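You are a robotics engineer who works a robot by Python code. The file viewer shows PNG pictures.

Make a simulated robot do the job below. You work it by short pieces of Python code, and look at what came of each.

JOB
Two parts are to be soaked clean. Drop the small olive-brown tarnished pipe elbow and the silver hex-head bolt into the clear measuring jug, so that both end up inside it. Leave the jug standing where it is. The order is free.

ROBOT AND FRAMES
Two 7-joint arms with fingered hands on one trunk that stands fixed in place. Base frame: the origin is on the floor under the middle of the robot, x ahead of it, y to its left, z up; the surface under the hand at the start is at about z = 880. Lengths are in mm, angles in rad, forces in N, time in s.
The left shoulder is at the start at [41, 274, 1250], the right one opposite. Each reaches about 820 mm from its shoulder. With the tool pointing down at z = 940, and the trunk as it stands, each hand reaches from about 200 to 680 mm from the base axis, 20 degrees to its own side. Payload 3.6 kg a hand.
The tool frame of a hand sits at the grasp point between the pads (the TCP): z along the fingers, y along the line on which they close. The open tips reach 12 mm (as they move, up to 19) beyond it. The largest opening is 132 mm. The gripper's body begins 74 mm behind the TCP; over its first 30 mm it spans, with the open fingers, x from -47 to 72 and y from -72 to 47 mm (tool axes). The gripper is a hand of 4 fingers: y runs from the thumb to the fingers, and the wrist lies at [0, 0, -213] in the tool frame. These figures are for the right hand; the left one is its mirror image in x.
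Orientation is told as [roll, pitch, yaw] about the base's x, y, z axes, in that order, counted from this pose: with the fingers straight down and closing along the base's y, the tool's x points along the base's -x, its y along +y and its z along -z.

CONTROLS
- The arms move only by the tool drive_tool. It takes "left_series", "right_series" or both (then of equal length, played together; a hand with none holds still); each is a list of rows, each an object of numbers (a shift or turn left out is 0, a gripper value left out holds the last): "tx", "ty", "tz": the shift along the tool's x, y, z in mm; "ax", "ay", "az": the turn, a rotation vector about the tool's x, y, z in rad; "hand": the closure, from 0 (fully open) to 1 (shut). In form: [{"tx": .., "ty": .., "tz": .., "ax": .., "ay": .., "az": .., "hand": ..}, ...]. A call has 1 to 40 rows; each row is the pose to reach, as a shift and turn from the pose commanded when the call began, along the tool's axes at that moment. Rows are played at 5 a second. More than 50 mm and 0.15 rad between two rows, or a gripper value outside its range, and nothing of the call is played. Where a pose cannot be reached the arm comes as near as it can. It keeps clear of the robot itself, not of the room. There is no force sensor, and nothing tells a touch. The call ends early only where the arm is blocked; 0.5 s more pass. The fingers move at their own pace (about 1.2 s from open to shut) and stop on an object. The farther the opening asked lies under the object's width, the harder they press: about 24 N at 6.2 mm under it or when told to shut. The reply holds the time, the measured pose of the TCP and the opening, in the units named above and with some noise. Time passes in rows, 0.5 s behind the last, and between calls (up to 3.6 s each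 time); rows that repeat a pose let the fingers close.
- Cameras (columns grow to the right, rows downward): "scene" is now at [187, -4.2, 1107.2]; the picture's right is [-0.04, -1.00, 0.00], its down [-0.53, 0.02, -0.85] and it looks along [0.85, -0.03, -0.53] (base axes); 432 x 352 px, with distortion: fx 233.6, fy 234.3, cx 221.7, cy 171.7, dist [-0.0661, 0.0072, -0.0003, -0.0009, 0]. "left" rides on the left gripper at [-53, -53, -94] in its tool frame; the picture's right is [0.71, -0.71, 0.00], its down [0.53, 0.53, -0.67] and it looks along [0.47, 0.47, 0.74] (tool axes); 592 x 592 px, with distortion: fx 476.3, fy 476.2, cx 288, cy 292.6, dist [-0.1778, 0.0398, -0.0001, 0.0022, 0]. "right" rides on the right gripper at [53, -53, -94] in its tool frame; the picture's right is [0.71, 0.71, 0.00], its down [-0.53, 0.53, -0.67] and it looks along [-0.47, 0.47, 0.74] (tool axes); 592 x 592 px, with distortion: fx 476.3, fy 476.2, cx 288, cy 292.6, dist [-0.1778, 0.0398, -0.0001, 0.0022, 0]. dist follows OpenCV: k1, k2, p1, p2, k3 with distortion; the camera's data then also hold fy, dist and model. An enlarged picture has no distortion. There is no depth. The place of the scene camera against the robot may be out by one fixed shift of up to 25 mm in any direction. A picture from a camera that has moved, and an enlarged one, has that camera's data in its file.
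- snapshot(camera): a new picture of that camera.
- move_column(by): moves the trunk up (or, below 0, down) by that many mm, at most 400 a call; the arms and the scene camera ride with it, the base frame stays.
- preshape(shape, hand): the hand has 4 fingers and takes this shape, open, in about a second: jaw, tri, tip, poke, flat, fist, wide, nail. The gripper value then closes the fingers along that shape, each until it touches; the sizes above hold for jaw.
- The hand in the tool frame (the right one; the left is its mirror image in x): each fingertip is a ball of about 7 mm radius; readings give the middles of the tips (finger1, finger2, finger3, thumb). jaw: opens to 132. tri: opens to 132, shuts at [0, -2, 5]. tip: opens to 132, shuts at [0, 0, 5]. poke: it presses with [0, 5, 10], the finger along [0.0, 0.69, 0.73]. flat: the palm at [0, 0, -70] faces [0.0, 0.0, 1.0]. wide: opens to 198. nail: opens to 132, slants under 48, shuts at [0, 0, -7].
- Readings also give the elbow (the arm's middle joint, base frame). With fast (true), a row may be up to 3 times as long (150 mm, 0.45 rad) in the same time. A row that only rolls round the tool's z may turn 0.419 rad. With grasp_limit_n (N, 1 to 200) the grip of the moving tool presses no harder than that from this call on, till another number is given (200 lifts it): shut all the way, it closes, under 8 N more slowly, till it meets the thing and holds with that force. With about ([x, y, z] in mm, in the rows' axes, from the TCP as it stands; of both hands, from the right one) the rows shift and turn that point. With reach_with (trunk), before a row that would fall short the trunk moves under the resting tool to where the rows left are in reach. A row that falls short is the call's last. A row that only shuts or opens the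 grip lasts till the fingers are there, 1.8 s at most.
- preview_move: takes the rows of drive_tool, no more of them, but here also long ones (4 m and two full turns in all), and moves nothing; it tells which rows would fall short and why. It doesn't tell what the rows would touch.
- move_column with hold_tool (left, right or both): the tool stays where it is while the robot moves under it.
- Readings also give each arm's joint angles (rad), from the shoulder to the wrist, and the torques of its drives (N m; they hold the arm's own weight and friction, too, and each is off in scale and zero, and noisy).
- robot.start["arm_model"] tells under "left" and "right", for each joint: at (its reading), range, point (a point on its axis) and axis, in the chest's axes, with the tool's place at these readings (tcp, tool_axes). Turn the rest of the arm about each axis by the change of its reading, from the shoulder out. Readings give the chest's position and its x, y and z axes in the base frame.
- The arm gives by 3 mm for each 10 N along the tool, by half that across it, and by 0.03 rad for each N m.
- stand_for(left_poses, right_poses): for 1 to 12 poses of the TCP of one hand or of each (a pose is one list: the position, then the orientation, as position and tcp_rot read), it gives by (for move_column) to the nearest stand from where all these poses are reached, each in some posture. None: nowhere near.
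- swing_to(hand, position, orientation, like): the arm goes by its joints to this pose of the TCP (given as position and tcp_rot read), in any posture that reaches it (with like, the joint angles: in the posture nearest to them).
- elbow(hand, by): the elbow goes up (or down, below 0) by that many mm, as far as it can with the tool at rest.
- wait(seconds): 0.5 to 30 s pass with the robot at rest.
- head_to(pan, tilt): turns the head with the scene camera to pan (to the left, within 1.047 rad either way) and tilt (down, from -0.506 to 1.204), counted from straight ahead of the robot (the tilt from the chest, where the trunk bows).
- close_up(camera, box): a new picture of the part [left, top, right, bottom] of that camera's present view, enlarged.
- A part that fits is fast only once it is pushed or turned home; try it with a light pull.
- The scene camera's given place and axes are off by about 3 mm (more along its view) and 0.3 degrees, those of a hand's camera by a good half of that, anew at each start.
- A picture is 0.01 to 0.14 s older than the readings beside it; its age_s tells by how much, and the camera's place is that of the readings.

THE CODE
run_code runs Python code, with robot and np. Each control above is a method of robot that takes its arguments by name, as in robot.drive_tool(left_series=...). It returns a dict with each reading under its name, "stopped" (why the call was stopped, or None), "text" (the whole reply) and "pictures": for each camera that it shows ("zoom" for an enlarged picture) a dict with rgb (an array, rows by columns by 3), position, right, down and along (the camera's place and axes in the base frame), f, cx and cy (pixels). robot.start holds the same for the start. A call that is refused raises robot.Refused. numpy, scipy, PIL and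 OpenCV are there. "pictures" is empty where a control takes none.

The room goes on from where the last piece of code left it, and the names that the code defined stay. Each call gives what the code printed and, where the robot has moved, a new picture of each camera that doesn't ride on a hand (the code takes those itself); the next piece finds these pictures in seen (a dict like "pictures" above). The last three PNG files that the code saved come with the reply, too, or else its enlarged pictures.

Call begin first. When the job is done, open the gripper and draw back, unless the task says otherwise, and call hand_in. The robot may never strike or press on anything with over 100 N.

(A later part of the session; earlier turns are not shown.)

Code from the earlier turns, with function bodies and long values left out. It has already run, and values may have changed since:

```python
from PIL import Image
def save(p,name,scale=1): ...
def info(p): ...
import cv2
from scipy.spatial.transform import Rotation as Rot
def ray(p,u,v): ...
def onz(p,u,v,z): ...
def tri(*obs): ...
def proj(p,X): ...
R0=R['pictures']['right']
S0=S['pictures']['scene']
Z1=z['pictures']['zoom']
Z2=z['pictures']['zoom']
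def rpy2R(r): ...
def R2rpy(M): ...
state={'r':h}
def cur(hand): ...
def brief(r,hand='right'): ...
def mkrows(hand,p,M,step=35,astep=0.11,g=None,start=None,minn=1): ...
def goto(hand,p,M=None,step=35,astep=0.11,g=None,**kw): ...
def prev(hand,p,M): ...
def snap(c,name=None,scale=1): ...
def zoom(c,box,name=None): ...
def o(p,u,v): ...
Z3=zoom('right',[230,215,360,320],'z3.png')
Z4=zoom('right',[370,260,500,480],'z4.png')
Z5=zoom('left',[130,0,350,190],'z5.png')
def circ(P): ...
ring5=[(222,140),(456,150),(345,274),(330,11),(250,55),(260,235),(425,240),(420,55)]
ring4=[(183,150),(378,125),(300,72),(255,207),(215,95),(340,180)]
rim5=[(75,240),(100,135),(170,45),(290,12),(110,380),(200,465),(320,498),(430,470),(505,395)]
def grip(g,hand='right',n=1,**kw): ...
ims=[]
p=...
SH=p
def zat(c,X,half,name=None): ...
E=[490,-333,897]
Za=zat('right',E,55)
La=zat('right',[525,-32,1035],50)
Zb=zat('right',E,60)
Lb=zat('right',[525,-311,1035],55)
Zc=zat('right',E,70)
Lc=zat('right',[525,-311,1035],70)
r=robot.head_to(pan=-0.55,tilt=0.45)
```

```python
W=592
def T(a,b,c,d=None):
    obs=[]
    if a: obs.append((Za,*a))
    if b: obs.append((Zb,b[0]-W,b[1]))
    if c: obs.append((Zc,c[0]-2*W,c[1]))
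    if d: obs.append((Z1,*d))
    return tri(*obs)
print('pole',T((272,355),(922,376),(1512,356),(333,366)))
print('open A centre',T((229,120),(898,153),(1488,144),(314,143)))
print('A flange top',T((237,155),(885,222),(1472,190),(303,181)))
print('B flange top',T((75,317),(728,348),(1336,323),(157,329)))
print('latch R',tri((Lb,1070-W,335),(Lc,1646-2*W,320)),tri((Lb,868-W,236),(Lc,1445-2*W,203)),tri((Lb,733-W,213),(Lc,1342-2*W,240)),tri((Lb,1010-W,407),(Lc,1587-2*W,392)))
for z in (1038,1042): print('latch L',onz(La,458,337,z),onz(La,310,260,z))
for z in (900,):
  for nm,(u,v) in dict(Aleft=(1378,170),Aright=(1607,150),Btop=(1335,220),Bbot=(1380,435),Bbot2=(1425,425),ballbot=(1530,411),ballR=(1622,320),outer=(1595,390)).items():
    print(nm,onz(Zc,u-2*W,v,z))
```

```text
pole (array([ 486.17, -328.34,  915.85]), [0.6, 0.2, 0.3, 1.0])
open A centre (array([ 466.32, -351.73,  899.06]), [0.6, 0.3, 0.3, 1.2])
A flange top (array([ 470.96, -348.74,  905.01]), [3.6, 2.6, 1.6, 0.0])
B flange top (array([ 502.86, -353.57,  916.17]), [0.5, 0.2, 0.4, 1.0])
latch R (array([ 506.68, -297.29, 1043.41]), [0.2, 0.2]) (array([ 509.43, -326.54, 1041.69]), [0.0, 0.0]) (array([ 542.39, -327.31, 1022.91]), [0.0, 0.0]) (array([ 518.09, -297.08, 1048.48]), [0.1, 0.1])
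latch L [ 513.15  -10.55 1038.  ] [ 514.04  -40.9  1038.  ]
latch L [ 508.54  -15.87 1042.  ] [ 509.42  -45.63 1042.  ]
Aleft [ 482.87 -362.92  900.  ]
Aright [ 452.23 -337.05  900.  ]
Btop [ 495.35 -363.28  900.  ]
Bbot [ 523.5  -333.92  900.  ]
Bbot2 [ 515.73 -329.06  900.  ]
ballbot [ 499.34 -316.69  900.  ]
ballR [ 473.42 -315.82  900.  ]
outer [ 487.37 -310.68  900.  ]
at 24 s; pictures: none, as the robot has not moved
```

```python
rt=np.array([0.7071,0.7071,0]); al=np.array([-0.473,0.473,0.743]); al/=np.linalg.norm(al); dn=np.cross(al,rt)
HC=dict(position=np.array([53,-53,-94.]),right=rt,down=dn,along=al,f=476.3,fy=476.2,cx=288,cy=292.6,dist=R0['dist'])
def onpl(p,u,v,n,c):
    o_,r_=ray(p,u,v); n=np.array(n,float); return o_+r_*(c-o_@n)/(r_@n)
print('f1 knuckle',onpl(HC,1195-727,202,[0,1,0],-8),'distal joint',onpl(HC,1113-727,163,[0,1,0],-7),'outer',onpl(HC,1240-727,170,[0,1,0],-7))
print('f2 knuckle',onpl(HC,1150-727,440,[1,0,0],8),'distal',onpl(HC,1122-727,347,[1,0,0],7))
# scene camera outline of hand
P=np.array([330.7,-228.8,1151.2]); n=P-SH['position']; n[2]=0; n/=np.linalg.norm(n)
s=1/1.682
for nm,(ul,ur,v) in dict(knuck=(393,586,455),body=(405,556,355),body2=(415,542,305),neck=(423,522,265),neck2=(413,520,222),wrist=(400,532,160)).items():
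    a_=onpl(SH,ul*s,v*s,n,P@n); b_=onpl(SH,ur*s,v*s,n,P@n); print(nm,round(np.linalg.norm((a_-b_)[:2]),1),(a_+b_)/2-P)
print('tip',onpl(SH,490*s,555*s,n,P@n)-P)
def lean(yaw,t,az=np.pi):
    # wrist leans toward azimuth az by t
    ax=np.array([-np.sin(az),np.cos(az),0])
    return Rot.from_rotvec(ax*t).as_matrix()@rpy2R([0,0,yaw])
ME=lean(np.radians(50),np.radians(16),np.radians(195)); print(ME)
prev('right',[487,-337,903],ME)
prev('right',[479,-78,893],rpy2R([0,0,np.radians(26.6)]))
prev('right',[422,83,990],rpy2R([0,0,np.radians(50)]))
```

```text
f1 knuckle [ 46.4   -8.   -33.02] distal joint [35.69 -7.   -4.12] outer [ 54.4   -7.   -31.63]
f2 knuckle [  8.    34.77 -39.16] distal [  7.    32.53 -11.95]
knuck 105.7 [-13.1  -13.    26.62]
body 88.0 [-12.57 -12.48  82.68]
body2 76.5 [-13.52 -13.42 113.35]
neck 61.6 [-12.51 -12.41 139.69]
neck2 69.2 [-11.27 -11.19 170.09]
wrist 90.2 [-13.24 -13.14 217.95]
tip [-12.14 -12.05 -23.55]
[[-0.61 -0.74  0.27]
 [-0.76  0.65  0.07]
 [-0.23 -0.16 -0.96]]
every row is in reach
right fingertips at the last pose, as now bent (base frame): [[442.0, -392.0, 881.0], [433.0, -289.0, 885.0], [532.0, -282.0, 914.0], [541.0, -384.0, 909.0]]
every row is in reach
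right fingertips at the last pose, as now bent (base frame): [[413.0, -110.0, 888.0], [446.0, -13.0, 887.0], [544.0, -45.0, 888.0], [511.0, -143.0, 887.0]]
right hand would fall short: row 6, 7, 8, 9 (row 6: the arm would meet the other arm; short by 21.0 mm and 0.035 rad; another posture of the arm reaches the last pose; with reach_with the robot looks for a place from which the rows are in reach)
right fingertips at the last pose, as now bent (base frame): [[375.0, 27.0, 985.0], [366.0, 130.0, 984.0], [469.0, 139.0, 985.0], [478.0, 36.0, 985.0]]
at 24 s; pictures: scene
```

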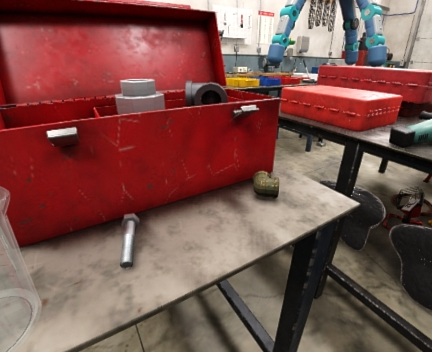

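```python
goto('left',[360,380,1250],[0,0,0])
prof_s=np.array([-12,0,15,35,60,74,100,113,140,170,190,250]); prof_r=np.array([45,50,55,60,50,47,46,39,33,36,46,46])
obs=[]
for y0,y1 in ((-328,-296),(-47,-13)):
    for y in np.linspace(y0,y1,8):
        for s_ in np.linspace(0,1,8):
            obs.append([507+s_*36,y,1040-s_*20]); obs.append([507+s_*45,y,1049])
nl=len(obs)
for y in np.arange(-420,80,6):
    for z in np.arange(880,1052,8): obs.append([552,y,z])
obs=np.array(obs)
def clear(p,M):
    Q=(obs-np.array(p))@M; s_=-Q[:,2]; rr=np.hypot(Q[:,0],Q[:,1])
    ss=np.linspace(-12,250,100); pr=np.interp(ss,prof_s,prof_r)
    d=np.sqrt((s_[:,None]-ss)**2+np.maximum(rr[:,None]-pr,0)**2).min(1)
    return round(d[:nl].min(),1),round(d[nl:].min(),1)
def tips(p,M,r): return np.array(p)+(M@np.array([[r,0,5],[0,r,5],[-r,0,5],[0,-r,5]]).T).T
for t in (12,16,20,26):
    M=lean(np.radians(50),np.radians(t),np.radians(195))
    print(t,[ (z,clear([486,-337,z],M)) for z in (903,920,935,950)], tips([486,-337,903],M,42)[:,2])
MA=lean(np.radians(50),np.radians(26),np.radians(195))
goto('right',[400,-345,1060],MA,g=0.45)
goto('right',[440,-345,975],MA)
snap('right','r.png',1.5);
```

```text
t 27.3 stopped None pos [358.9, 379.9, 1250.8] rot [0.0, 0.001, 0.0] w 131.9 q [1.749, 1.606, -1.166, 1.894, -1.075, 1.892, -0.803] elbow [147.1, 549.6, 1360.9]
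12 [(903, (np.float64(15.0), np.float64(14.5))), (920, (np.float64(7.1), np.float64(14.6))), (935, (np.float64(1.1), np.float64(14.5))), (950, (np.float64(0.1), np.float64(14.5)))] [890.96 893.1  905.26 903.12]
16 [(903, (np.float64(22.8), np.float64(17.2))), (920, (np.float64(12.2), np.float64(17.1))), (935, (np.float64(4.6), np.float64(17.2))), (950, (np.float64(0.3), np.float64(17.1)))] [888.71 891.55 907.68 904.83]
20 [(903, (np.float64(29.5), np.float64(18.9))), (920, (np.float64(17.4), np.float64(19.0))), (935, (np.float64(10.9), np.float64(18.9))), (950, (np.float64(5.4), np.float64(18.9)))] [886.53 890.06 910.07 906.54]
26 [(903, (np.float64(37.2), np.float64(20.2))), (920, (np.float64(26.9), np.float64(20.2))), (935, (np.float64(19.8), np.float64(20.2))), (950, (np.float64(12.0), np.float64(20.3)))] [883.42 887.95 913.59 909.07]
t 29.7 stopped None pos [398.0, -344.6, 1057.9] rot [-0.272, -0.37, 0.918] w 72.6 q [1.121, 1.723, -1.122, 2.367, -1.759, 1.026, 1.738] elbow [110.6, -574.9, 1303.4]
t 30.9 stopped None pos [439.6, -346.0, 976.3] rot [-0.27, -0.37, 0.928] w 72.6 q [1.019, 1.525, -1.239, 2.185, -1.984, 0.925, 1.756] elbow [157.9, -568.6, 1255.1]
at 31 s; pictures: scene, r.png
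```

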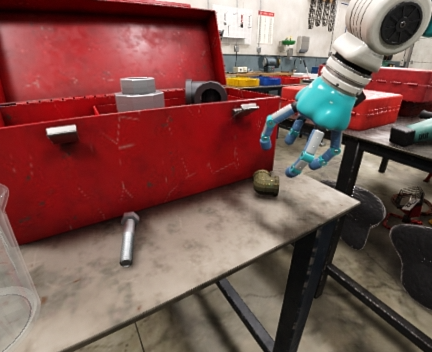

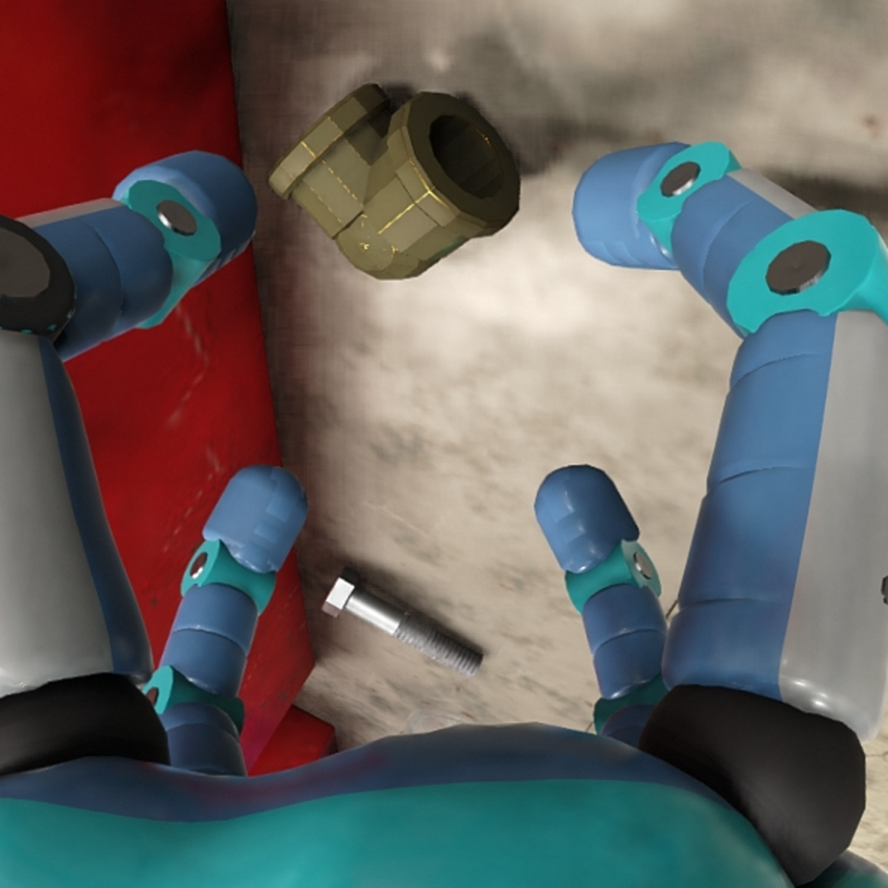

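```python
p=snap('right')
print('pole expected at',proj(p,[486.2,-328.3,915.9])*1.5,'openA',proj(p,[466.3,-351.7,899])*1.5)
Zd=zat('right',E,90,'z.png')
print(proj(Zd,[[486.2,-328.3,915.9],[466.3,-351.7,899]]))
goto('right',[480,-338,938],MA,step=15)
p=snap('right','r.png',1.5)
print(clear(*cur('right')))
zoom('scene',[200,70,370,230],'s.png');
```

```text
pole expected at [[367.01 241.2 ]] openA [[472.31 151.56]]
[[259.33 421.79]
 [473.6  231.74]]
t 32.1 stopped None pos [481.9, -337.4, 939.1] rot [-0.275, -0.362, 0.92] w 72.6 q [1.002, 1.353, -1.26, 1.998, -2.046, 0.923, 1.733] elbow [192.9, -552.0, 1221.8]
(np.float64(21.2), np.float64(24.5))
at 32 s; pictures: scene, z.png, r.png, s.png
```

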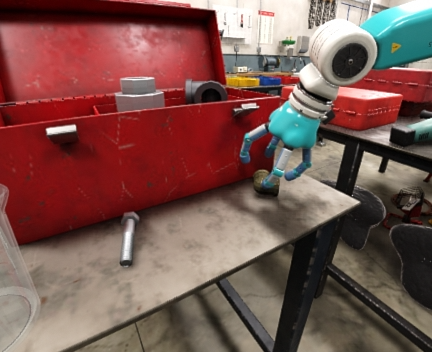

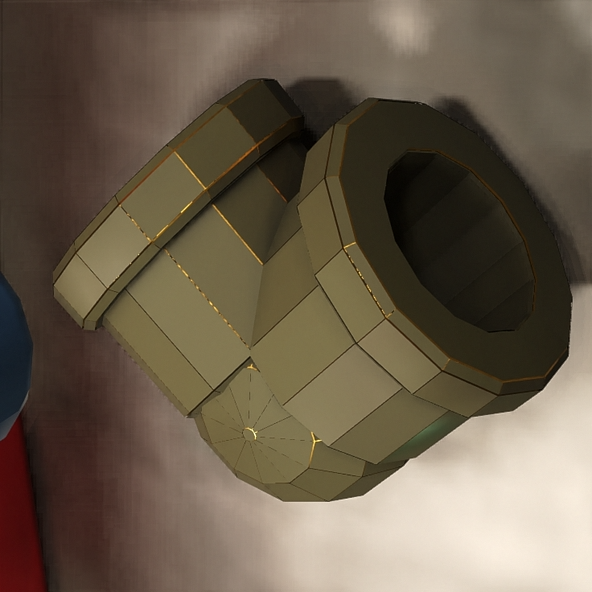

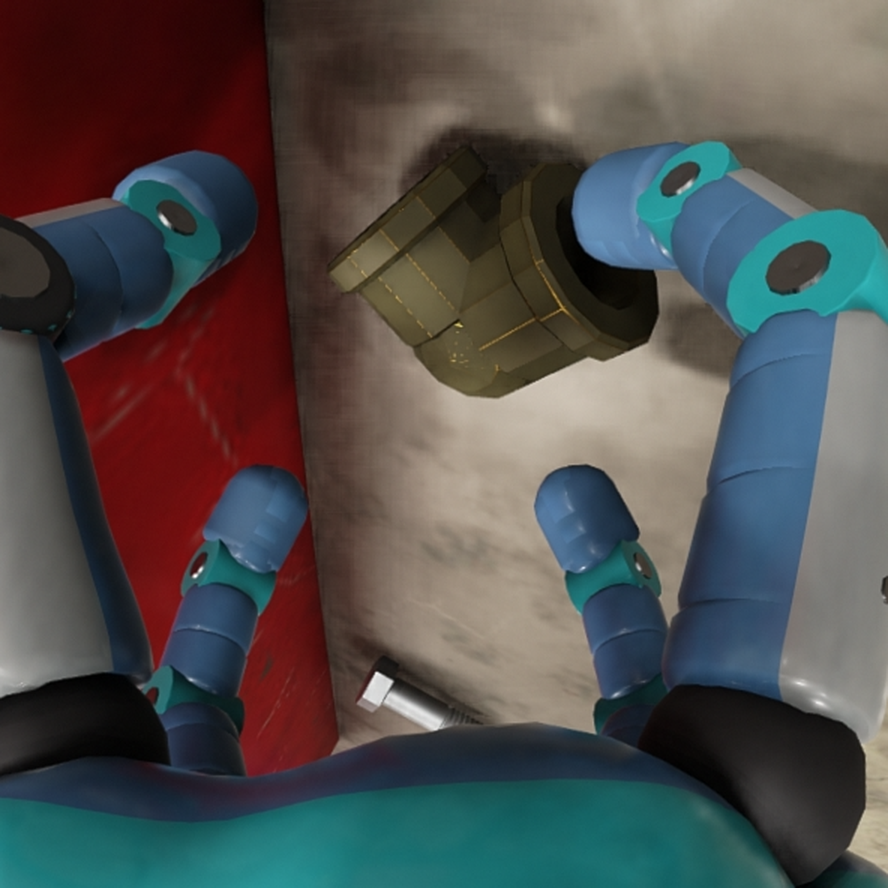

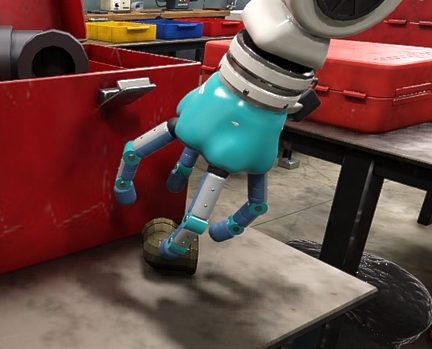

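```python
ME=lean(np.radians(50),np.radians(15),np.radians(195))
goto('right',[485.5,-338,917],lean(np.radians(50),np.radians(19),np.radians(195)),step=8,astep=0.04)
goto('right',[486,-338,903.5],ME,step=5,astep=0.03)
p=snap('right','r.png',1.5)
print(clear(*cur('right')), tips(*cur('right'),42), state['r']['right_fingertips'])
zoom('scene',[200,70,370,230],'s.png');
```

```text
t 33.2 stopped None pos [484.0, -338.1, 916.0] rot [-0.19, -0.268, 0.9] w 72.6 q [1.025, 1.278, -1.285, 1.878, -1.922, 0.99, 1.621] elbow [211.6, -542.3, 1211.7]
t 34.2 stopped None pos [486.9, -337.5, 904.1] rot [-0.154, -0.218, 0.892] w 72.6 q [1.037, 1.227, -1.299, 1.81, -1.874, 1.031, 1.578] elbow [225.0, -531.7, 1203.3]
(np.float64(20.3), np.float64(15.8)) [[ 462.42 -369.07  890.19]
 [ 456.74 -310.01  892.99]
 [ 513.91 -305.23  908.36]
 [ 519.6  -364.29  905.57]] [[41.6, -0.1, 5.0], [0.8, 42.8, 6.0], [-41.8, 0.1, 4.9], [0.0, -43.0, 4.0]]
at 34 s; pictures: scene, r.png, s.png
```

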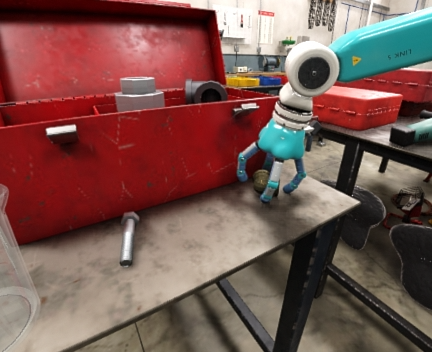

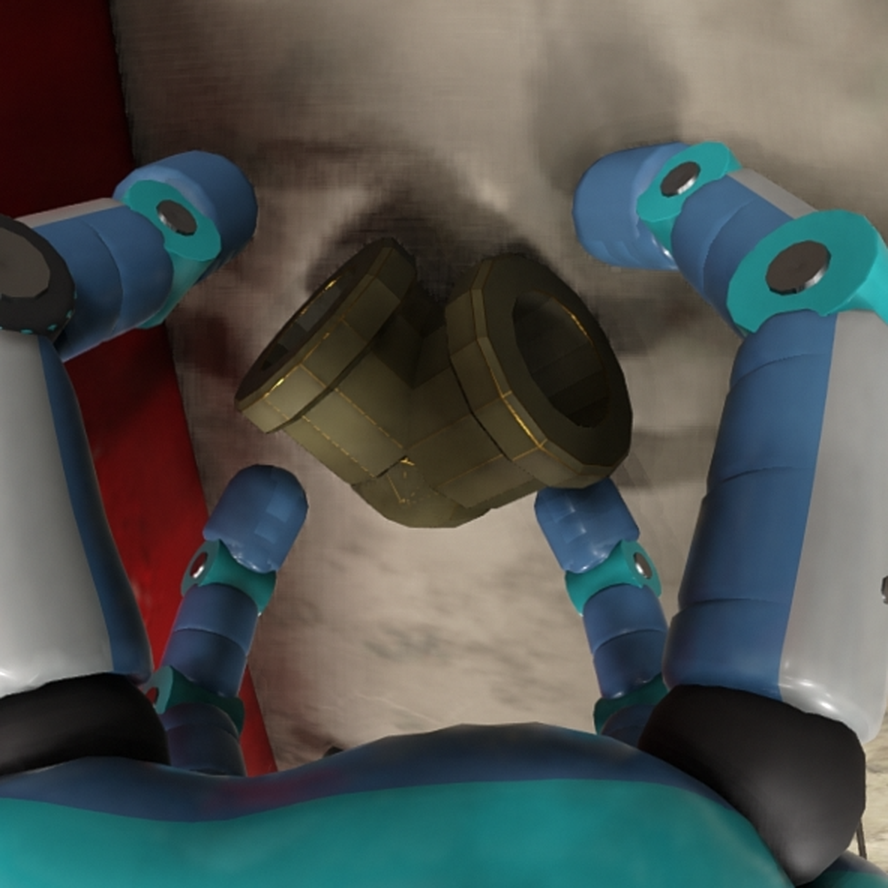

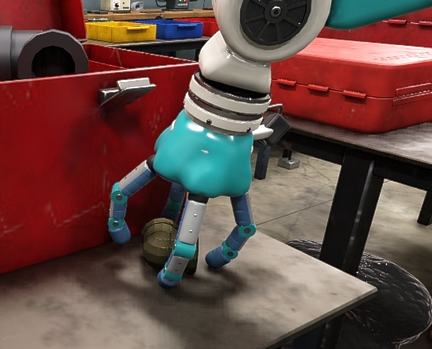

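```python
grip(0.58,n=2,grasp_limit_n=18)
grip(1.0,n=4,grasp_limit_n=18)
brief(state['r'])
p=snap('right','r.png',1.5)
zoom('scene',[220,130,320,220],'s.png');
```

```text
jaw 0.58 w 54.2 [[34.1, 0.2, 5.3], [0.1, 34.2, 5.3], [-33.7, 0.1, 4.7], [-0.4, -34.5, 5.4]] None
jaw 1.0 w 44.9 [[28.4, 0.2, 5.1], [0.5, 29.1, 5.1], [-27.4, -0.3, 4.4], [-0.4, -27.2, 5.2]] None
t 36.9 stopped None pos [486.6, -337.6, 904.2] rot [-0.154, -0.218, 0.892] w 44.9 q [1.037, 1.227, -1.299, 1.81, -1.874, 1.033, 1.576] elbow [225.0, -531.7, 1203.3]
at 37 s; pictures: scene, r.png, s.png
```

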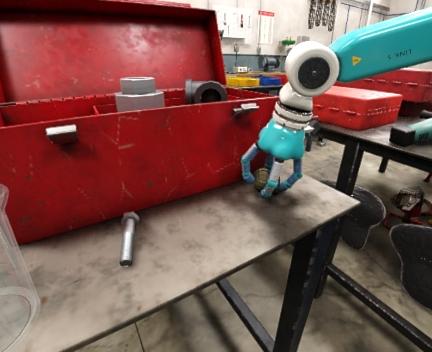

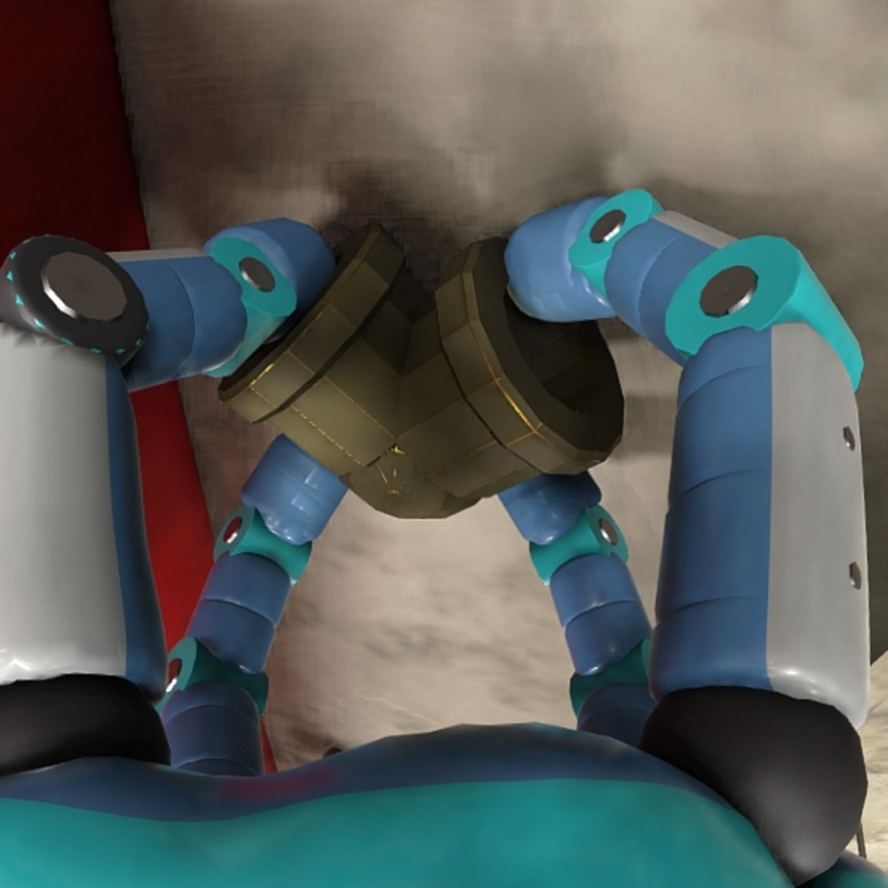

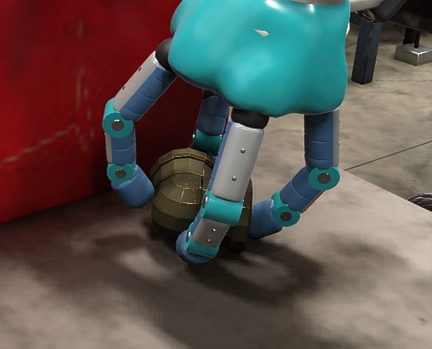

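```python
goto('right',[480,-338,918],ME,step=5)
goto('right',[440,-338,940],ME,step=12)
print(state['r']['right_fingertips'])
p=snap('right','r.png',1.5)
zoom('scene',[220,70,380,230],'s.png');
```

```text
t 38.1 stopped None pos [479.7, -338.5, 918.4] rot [-0.153, -0.21, 0.887] w 45.0 q [1.051, 1.257, -1.288, 1.854, -1.864, 1.063, 1.597] elbow [219.6, -535.4, 1212.7]
t 39.5 stopped None pos [440.6, -338.7, 939.6] rot [-0.153, -0.21, 0.887] w 45.0 q [1.077, 1.379, -1.302, 2.046, -1.861, 1.075, 1.686] elbow [193.0, -551.7, 1234.0]
[[28.4, 0.2, 5.1], [0.5, 29.1, 5.1], [-27.4, -0.3, 4.4], [-0.4, -27.2, 5.2]]
at 39 s; pictures: scene, r.png, s.png
```

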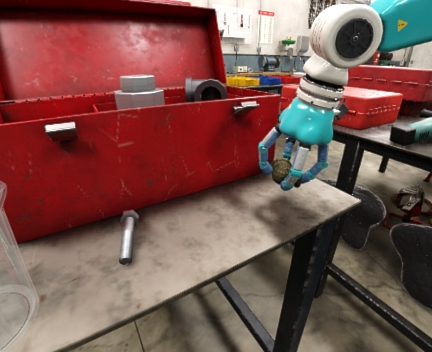

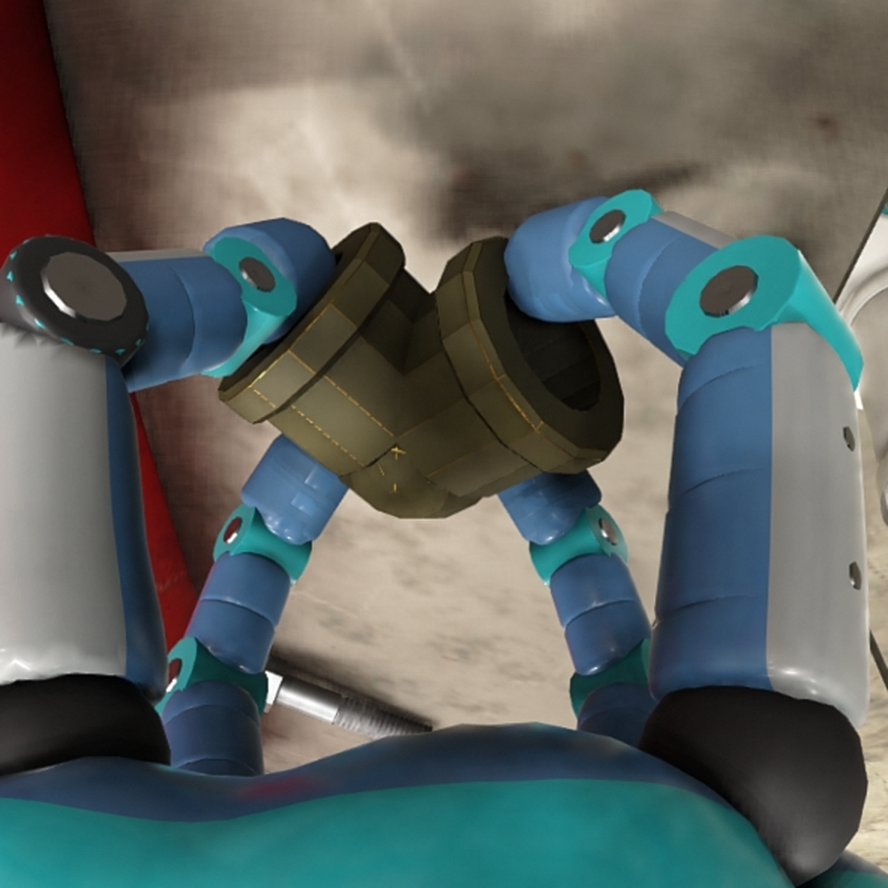

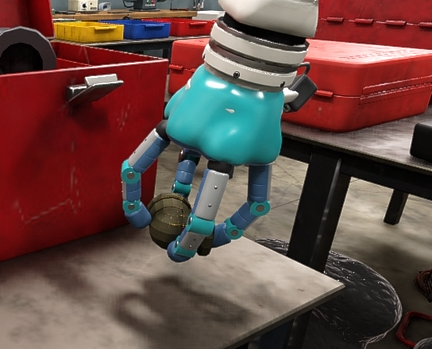

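```python
MJ=rpy2R([0,0,np.radians(60)])
goto('right',[420,-330,1090],MJ,step=25)
prev('right',[422,83,1090],MJ)
r=robot.head_to(pan=0.1,tilt=0.35); state['r']=r
goto('right',[422,-100,1090],MJ,step=28)
prev('right',[422,83,1090],MJ)
prev('right',[422,83,990],MJ)
p=snap('right','r.png',1.5)
```

```text
t 42.0 stopped None pos [419.7, -328.8, 1087.7] rot [-0.002, -0.007, 1.048] w 45.0 q [1.382, 1.381, -1.162, 1.951, -1.379, 1.585, 1.405] elbow [211.6, -535.6, 1291.4]
every row is in reach
right fingertips at the last pose, as now bent (base frame): [[406.0, 57.0, 1085.0], [396.0, 96.0, 1085.0], [435.0, 106.0, 1085.0], [444.0, 68.0, 1085.0]]
t 45.7 stopped None pos [423.3, -101.2, 1090.1] rot [-0.003, 0.0, 1.047] w 44.9 q [1.604, 0.752, -1.232, 1.782, -1.41, 1.614, 1.89] elbow [333.8, -378.1, 1288.1]
every row is in reach
right fingertips at the last pose, as now bent (base frame): [[406.0, 58.0, 1085.0], [395.0, 97.0, 1085.0], [434.0, 107.0, 1085.0], [444.0, 69.0, 1085.0]]
every row is in reach
right fingertips at the last pose, as now bent (base frame): [[405.0, 58.0, 985.0], [395.0, 97.0, 985.0], [434.0, 107.0, 985.0], [444.0, 69.0, 985.0]]
at 46 s; pictures: scene, r.png
```

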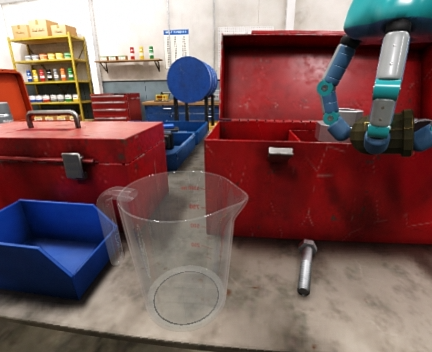

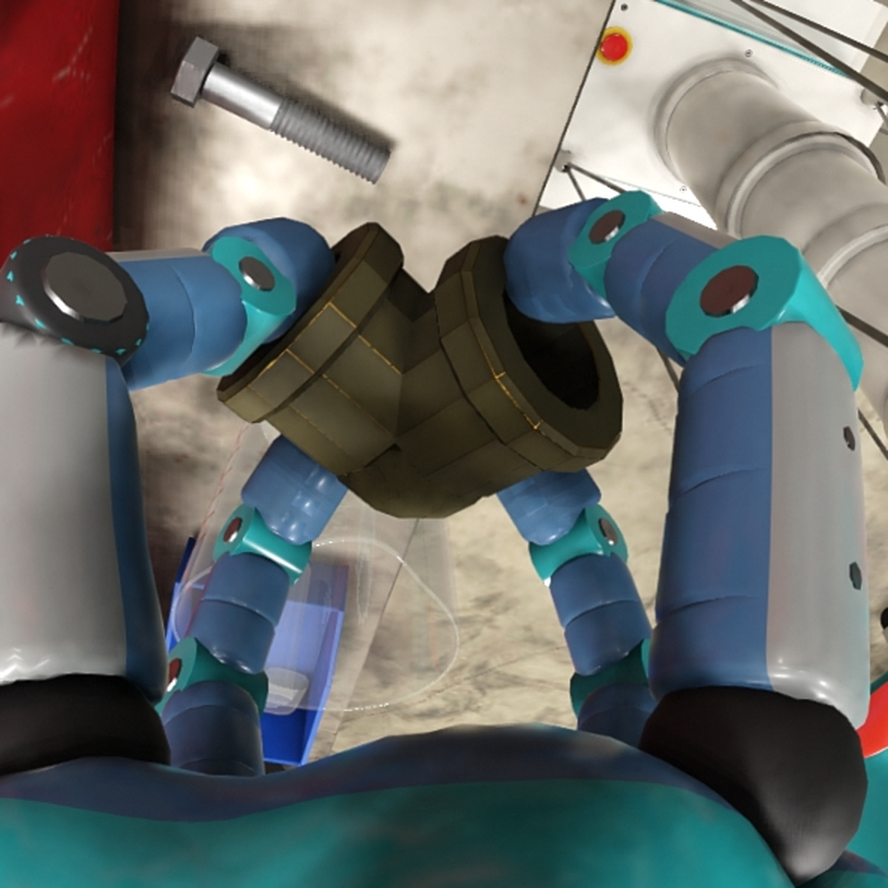

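```python
Ze=zat('right',[478,-78,890],90,'z.png')
def overlay(p,pts,scale=1.5,col=(0,255,0)):
    im=cv2.resize(np.ascontiguousarray(p['rgb']),None,fx=scale,fy=scale,interpolation=cv2.INTER_CUBIC)
    pts=np.array(pts,float); ok=((pts-p['position'])@p['along'])>0.55*np.linalg.norm(pts-p['position'],axis=1)
    for u,v in proj(p,pts[ok]): cv2.circle(im,(int((u+.5)*scale),int((v+.5)*scale)),2,col,-1)
    return im
th=np.linspace(0,2*np.pi,30)[:-1]
JP=np.r_[np.c_[422+60*np.cos(th),84+60*np.sin(th),1021+0*th],np.c_[422+41*np.cos(th),83.5+41*np.sin(th),880+0*th]]
a=overlay(snap('right'),JP)
goto('right',[422,84,1085],MJ,step=25)
b=overlay(snap('right'),JP)
Image.fromarray(np.hstack([a,b])).save('r.png')
snap('scene','s.png',2.5);
```

```text
t 47.8 stopped None pos [422.4, 83.3, 1086.3] rot [-0.001, 0.0, 1.047] w 44.9 q [1.773, 0.188, -1.271, 1.23, -1.426, 1.6, 1.922] elbow [343.7, -196.2, 1287.7]
at 48 s; pictures: scene, z.png, r.png, s.png
```

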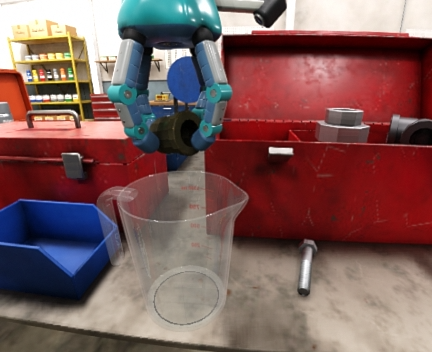

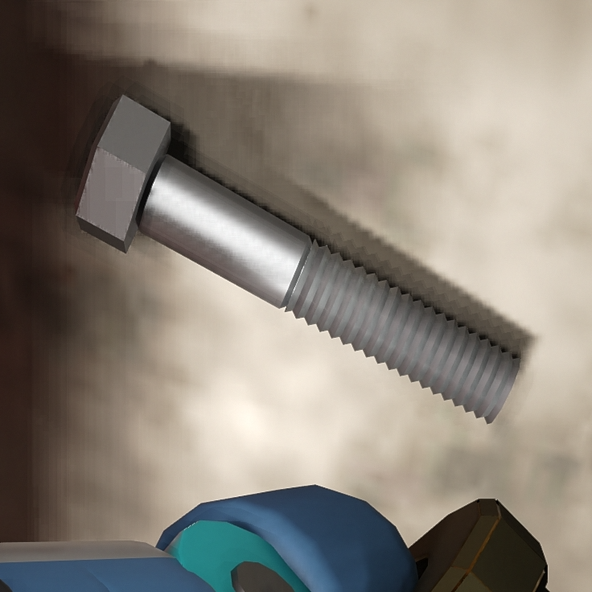

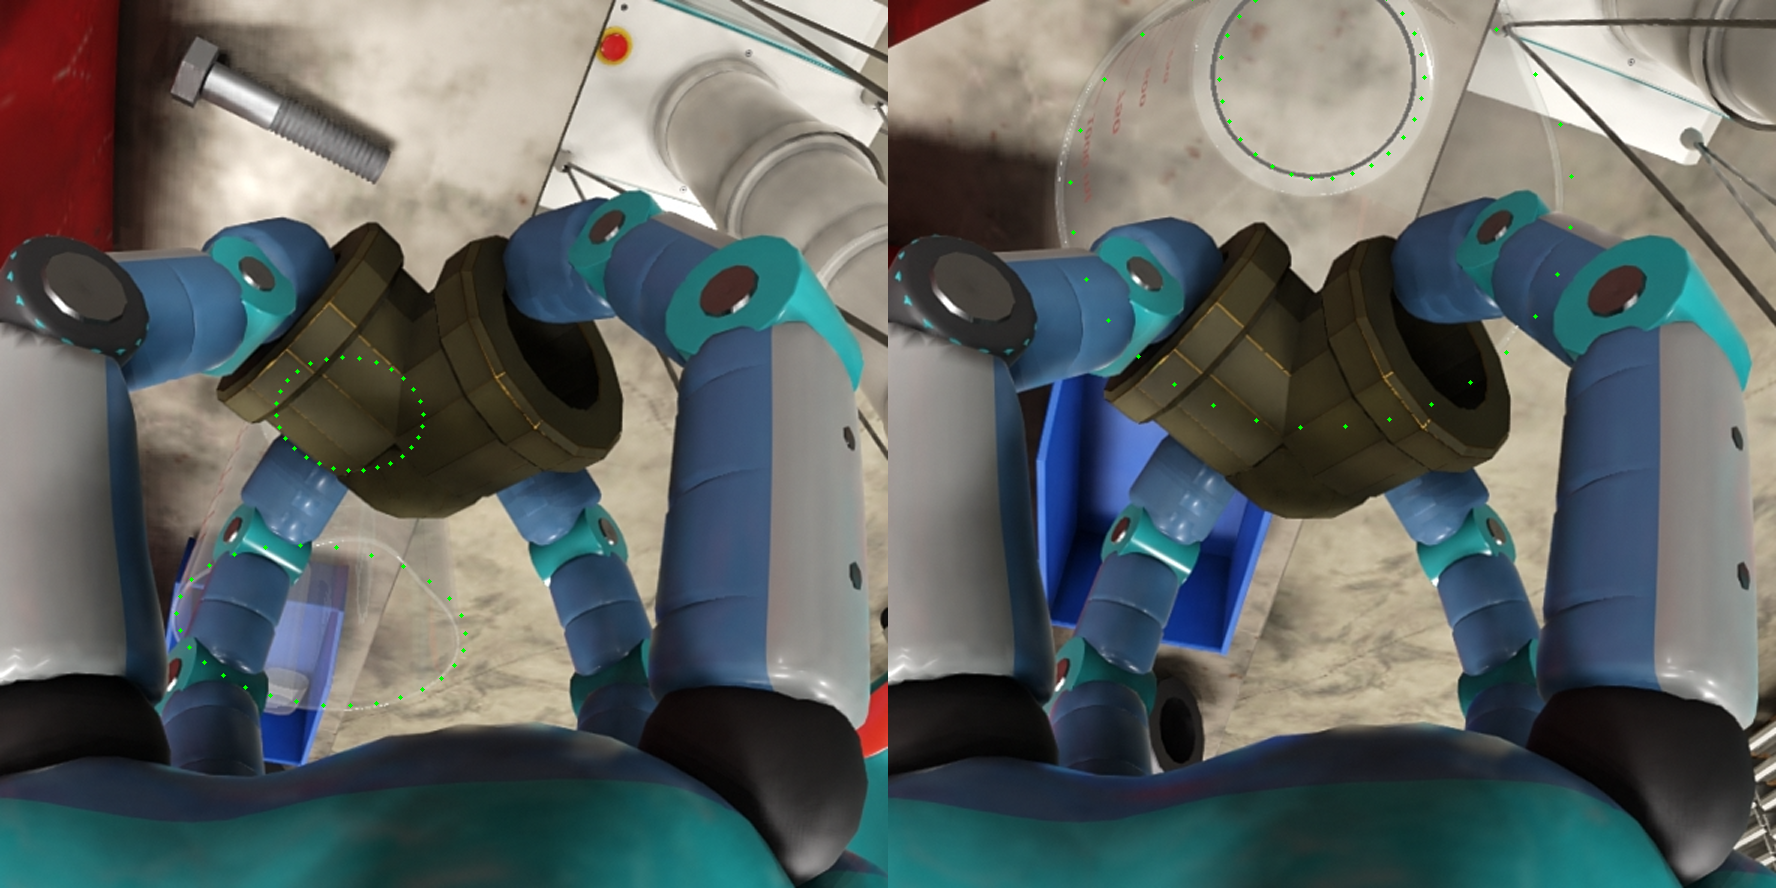

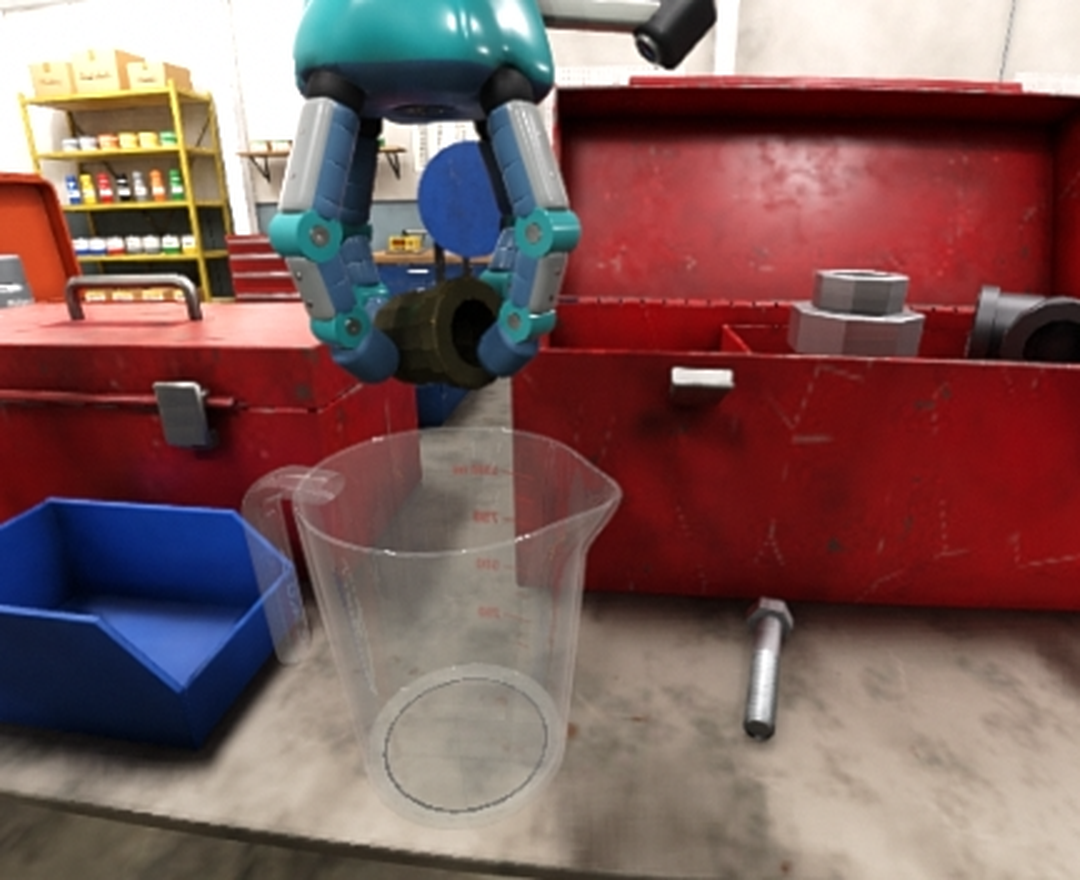

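```python
k=1/1.5
for nm,pts in dict(r42=[(680,180),(725,150),(798,267),(870,230)],r28=[(607,227),(645,193),(728,290),(790,255)]).items():
    print(nm,[onpl(HC,u*k,v*k,[0,1,0],-8) for u,v in pts])
pp=snap('right')
ring=[(1212,75),(1415,75),(1312,177),(1240,145),(1390,140),(1228,15),(1402,20)]
print(circ([onz(pp,(u-888)*k-0.2,v*k-0.2,881) for u,v in ring]))
rim=[(1058,200),(1075,120),(1120,50),(1170,8),(1560,170),(1548,110),(1520,55),(1515,330)]
for z in (1018,1021,1024): print(z,circ([onz(pp,(u-888)*k-0.2,v*k-0.2,z) for u,v in rim]))
print('bolt thread start',tri((Z2,272,299),(Z3,277,307),(Ze,298,272)),'tip',tri((Z2,486,204),(Z3,491,210),(Ze,505,388)), 'neck',tri((Z2,148,355),(Z3,157,362),(Ze,152,194)))
print('dia',np.linalg.norm(onz(Ze,311,237,892)-onz(Ze,283,306,892)))
```

```text
r42 [array([51.52, -8.  , -9.39]), array([ 57.88,  -8.  , -10.4 ]), array([ 55.75,  -8.  , -37.08]), array([ 62.6 ,  -8.  , -38.62])]
r28 [array([40.56, -8.  , -7.16]), array([47.01, -8.  , -6.27]), array([ 49.23,  -8.  , -33.75]), array([ 55.86,  -8.  , -34.88])]
(array([425.43,  82.94]), np.float64(40.8), array([-0.5, -0.3,  0.6, -0. , -0.3,  0.3,  0.3]))
1018 (array([423.68,  85.52]), np.float64(61.0), array([ 1. , -0. , -0.6, -0.8, -0.5,  0.3,  1.1, -0.4]))
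1021 (array([424.01,  84.11]), np.float64(59.9), array([ 0.9, -0. , -0.6, -0.8, -0.5,  0.3,  1.1, -0.4]))
1024 (array([424.35,  82.7 ]), np.float64(58.7), array([ 0.9, -0. , -0.6, -0.8, -0.5,  0.3,  1. , -0.4]))
bolt thread start (array([480.94, -78.3 , 894.85]), [0.1, 0.5, 0.4]) tip (array([434.41, -63.73, 891.05]), [0.8, 0.4, 0.8]) neck (array([510.34, -85.31, 894.25]), [0.1, 0.6, 0.5])
dia 15.421833624735052
at 48 s; pictures: none, as the robot has not moved
```

```python
goto('right',[424.3,84,1040],MJ,step=15)
goto('right',[424.3,84,1018],MJ,step=8)
a=zoom('scene',[80,110,290,340])
grip(0.53,n=5)
r=robot.wait(seconds=1.0); state['r']=r
b=zoom('scene',[80,110,290,340])
Image.fromarray(np.hstack([a['rgb'],b['rgb']])).resize((int(a['rgb'].shape[1]*4),int(a['rgb'].shape[0]*2)),Image.LANCZOS).save('s.png')
snap('right','r.png',1.5);
```

```text
t 49.2 stopped None pos [422.7, 84.4, 1039.0] rot [-0.001, -0.002, 1.047] w 44.9 q [1.703, 0.164, -1.326, 1.239, -1.48, 1.529, 1.925] elbow [345.5, -197.1, 1263.5]
t 50.3 stopped None pos [423.3, 83.9, 1016.8] rot [0.007, 0.005, 1.048] w 44.9 q [1.669, 0.15, -1.351, 1.225, -1.497, 1.501, 1.916] elbow [345.3, -193.2, 1250.0]
jaw 0.53 w 61.9 [[37.2, 0.0, 5.2], [0.3, 38.3, 4.7], [-36.7, 0.3, 5.4], [-0.3, -36.6, 4.8]] None
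at 53 s; pictures: scene, s.png, r.png
```

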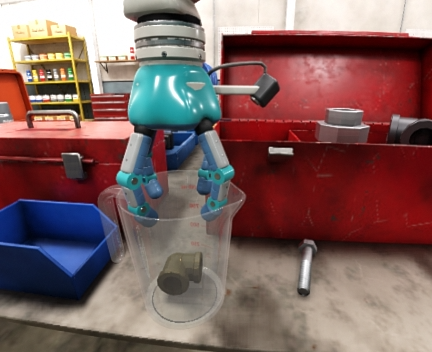

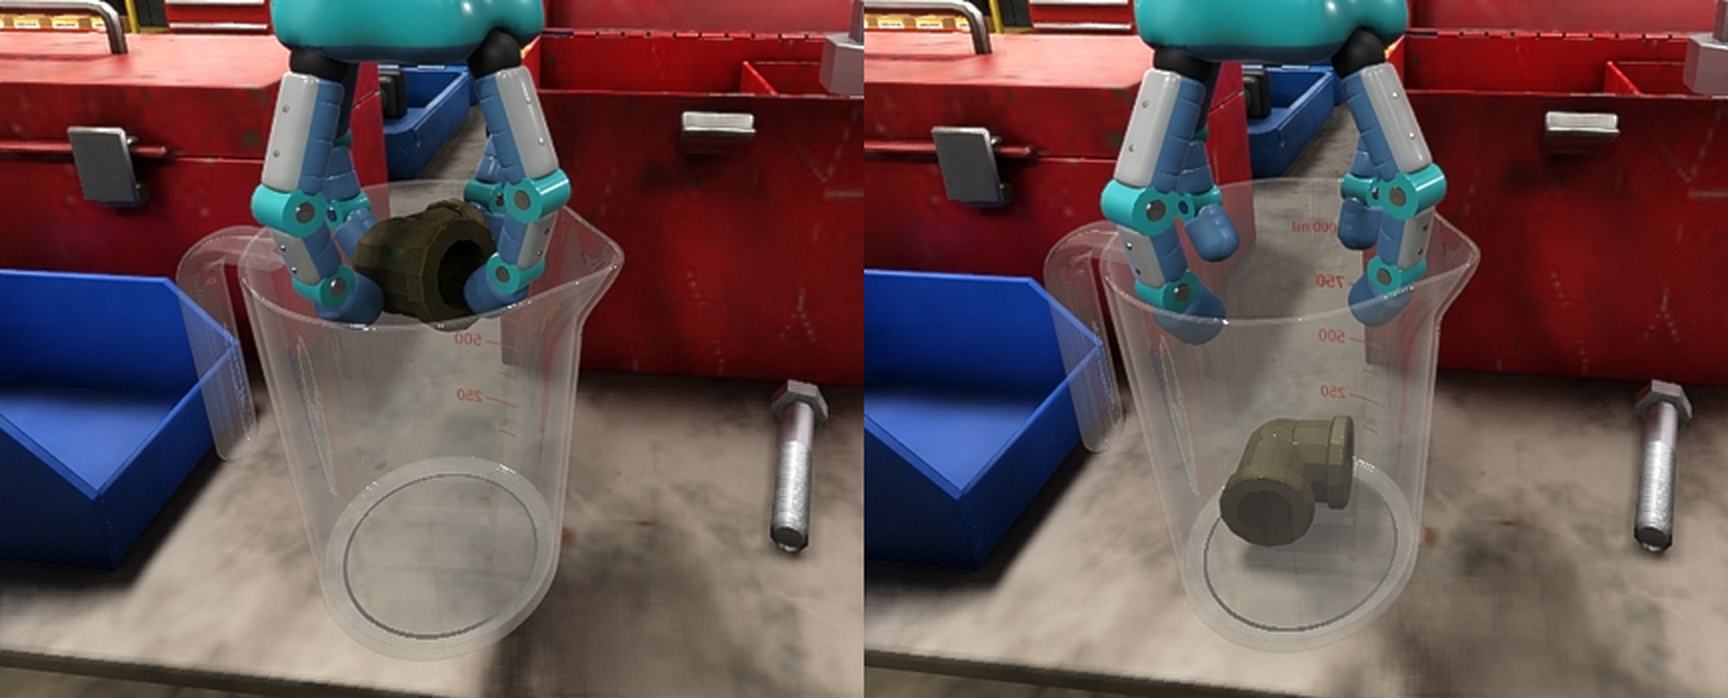

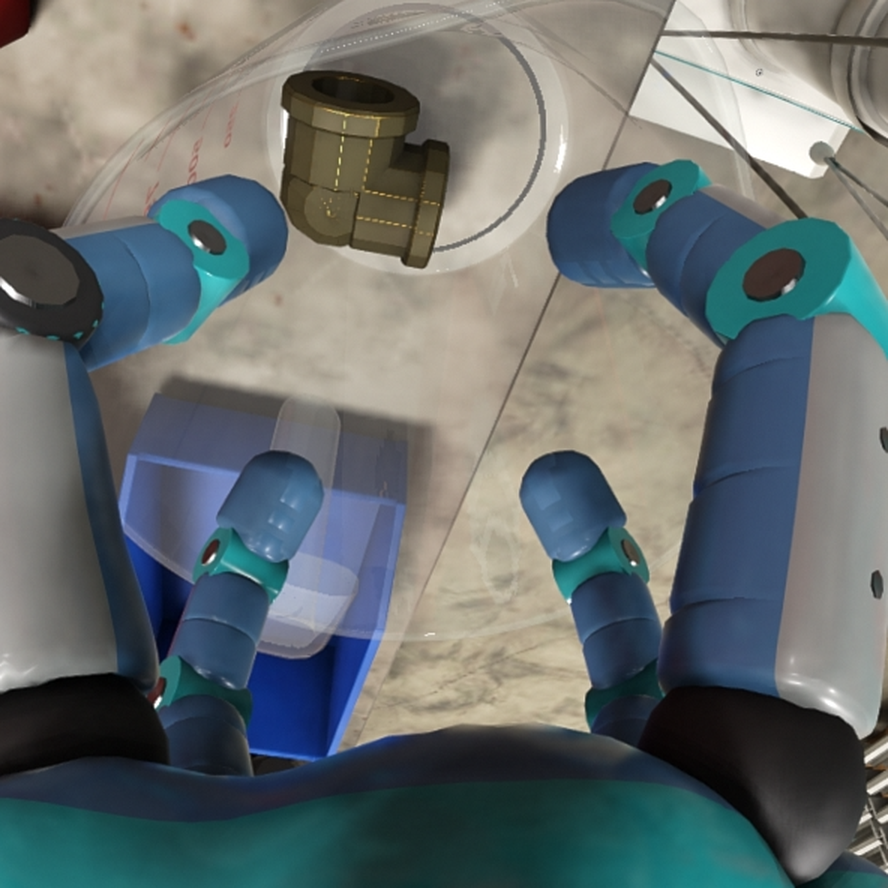

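```python
grip(0.62)
goto('right',[424,84,1085],MJ,step=15)
pj=snap('right','j.png',1.5)
MB=lean(np.radians(29.1),np.radians(5),np.radians(200))
MB2=lean(np.radians(29.1),np.radians(10),np.radians(220))
for P_,M_ in (([430,-90,1080],MB2),([430,-90,1000],MB2),([430,-90,970],MB2),([435,-80,935],MB2),([460,-71,912],MB),([481,-77,896],MB)): print(P_,clear(P_,M_))
print(tips([481,-77,896],MB,32),tips([481,-77,896],MB,21))
r=robot.head_to(pan=-0.15,tilt=0.5); state['r']=r
goto('right',[425,-95,1085],MB2,step=28)
goto('right',[430,-90,980],MB2,step=22)
goto('right',[435,-80,935],MB2,step=15)
snap('right','r.png',1.5); snap('scene','s.png',2.5);
```

```text
jaw 0.62 w 50.8 [[32.1, -0.3, 4.2], [0.3, 32.7, 5.3], [-32.1, -0.2, 4.0], [0.3, -32.5, 4.9]] None
t 55.6 stopped None pos [424.1, 83.8, 1084.1] rot [0.0, 0.0, 1.048] w 50.7 q [1.775, 0.183, -1.278, 1.211, -1.422, 1.593, 1.908] elbow [339.2, -193.7, 1286.3]
[430, -90, 1080] (np.float64(49.7), np.float64(80.2))
[430, -90, 1000] (np.float64(35.3), np.float64(67.4))
[430, -90, 970] (np.float64(43.1), np.float64(67.5))
[435, -80, 935] (np.float64(49.4), np.float64(62.4))
[460, -71, 912] (np.float64(26.2), np.float64(35.4))
[481, -77, 896] (np.float64(17.6), np.float64(14.4))
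[[ 453.56  -92.37  888.27]
 [ 465.86  -48.88  890.58]
 [ 509.26  -61.33  893.77]
 [ 496.95 -104.82  891.46]] [[463.13 -87.04 889.21]
 [471.21 -58.5  890.73]
 [499.68 -66.66 892.83]
 [491.61 -95.2  891.31]]
t 59.1 stopped None pos [424.0, -94.8, 1086.4] rot [0.032, -0.173, 0.509] w 50.7 q [1.593, 0.833, -1.248, 1.93, -1.517, 1.447, 2.494] elbow [328.0, -400.6, 1293.1]
t 60.5 stopped None pos [430.1, -90.9, 980.1] rot [0.033, -0.174, 0.5] w 50.7 q [1.424, 0.75, -1.372, 1.901, -1.745, 1.312, 2.524] elbow [334.1, -393.4, 1229.9]
t 61.7 stopped None pos [435.9, -78.1, 934.8] rot [0.033, -0.17, 0.507] w 50.7 q [1.382, 0.674, -1.438, 1.822, -1.815, 1.248, 2.52] elbow [337.3, -376.9, 1204.9]
at 62 s; pictures: scene, j.png, r.png, s.png
```

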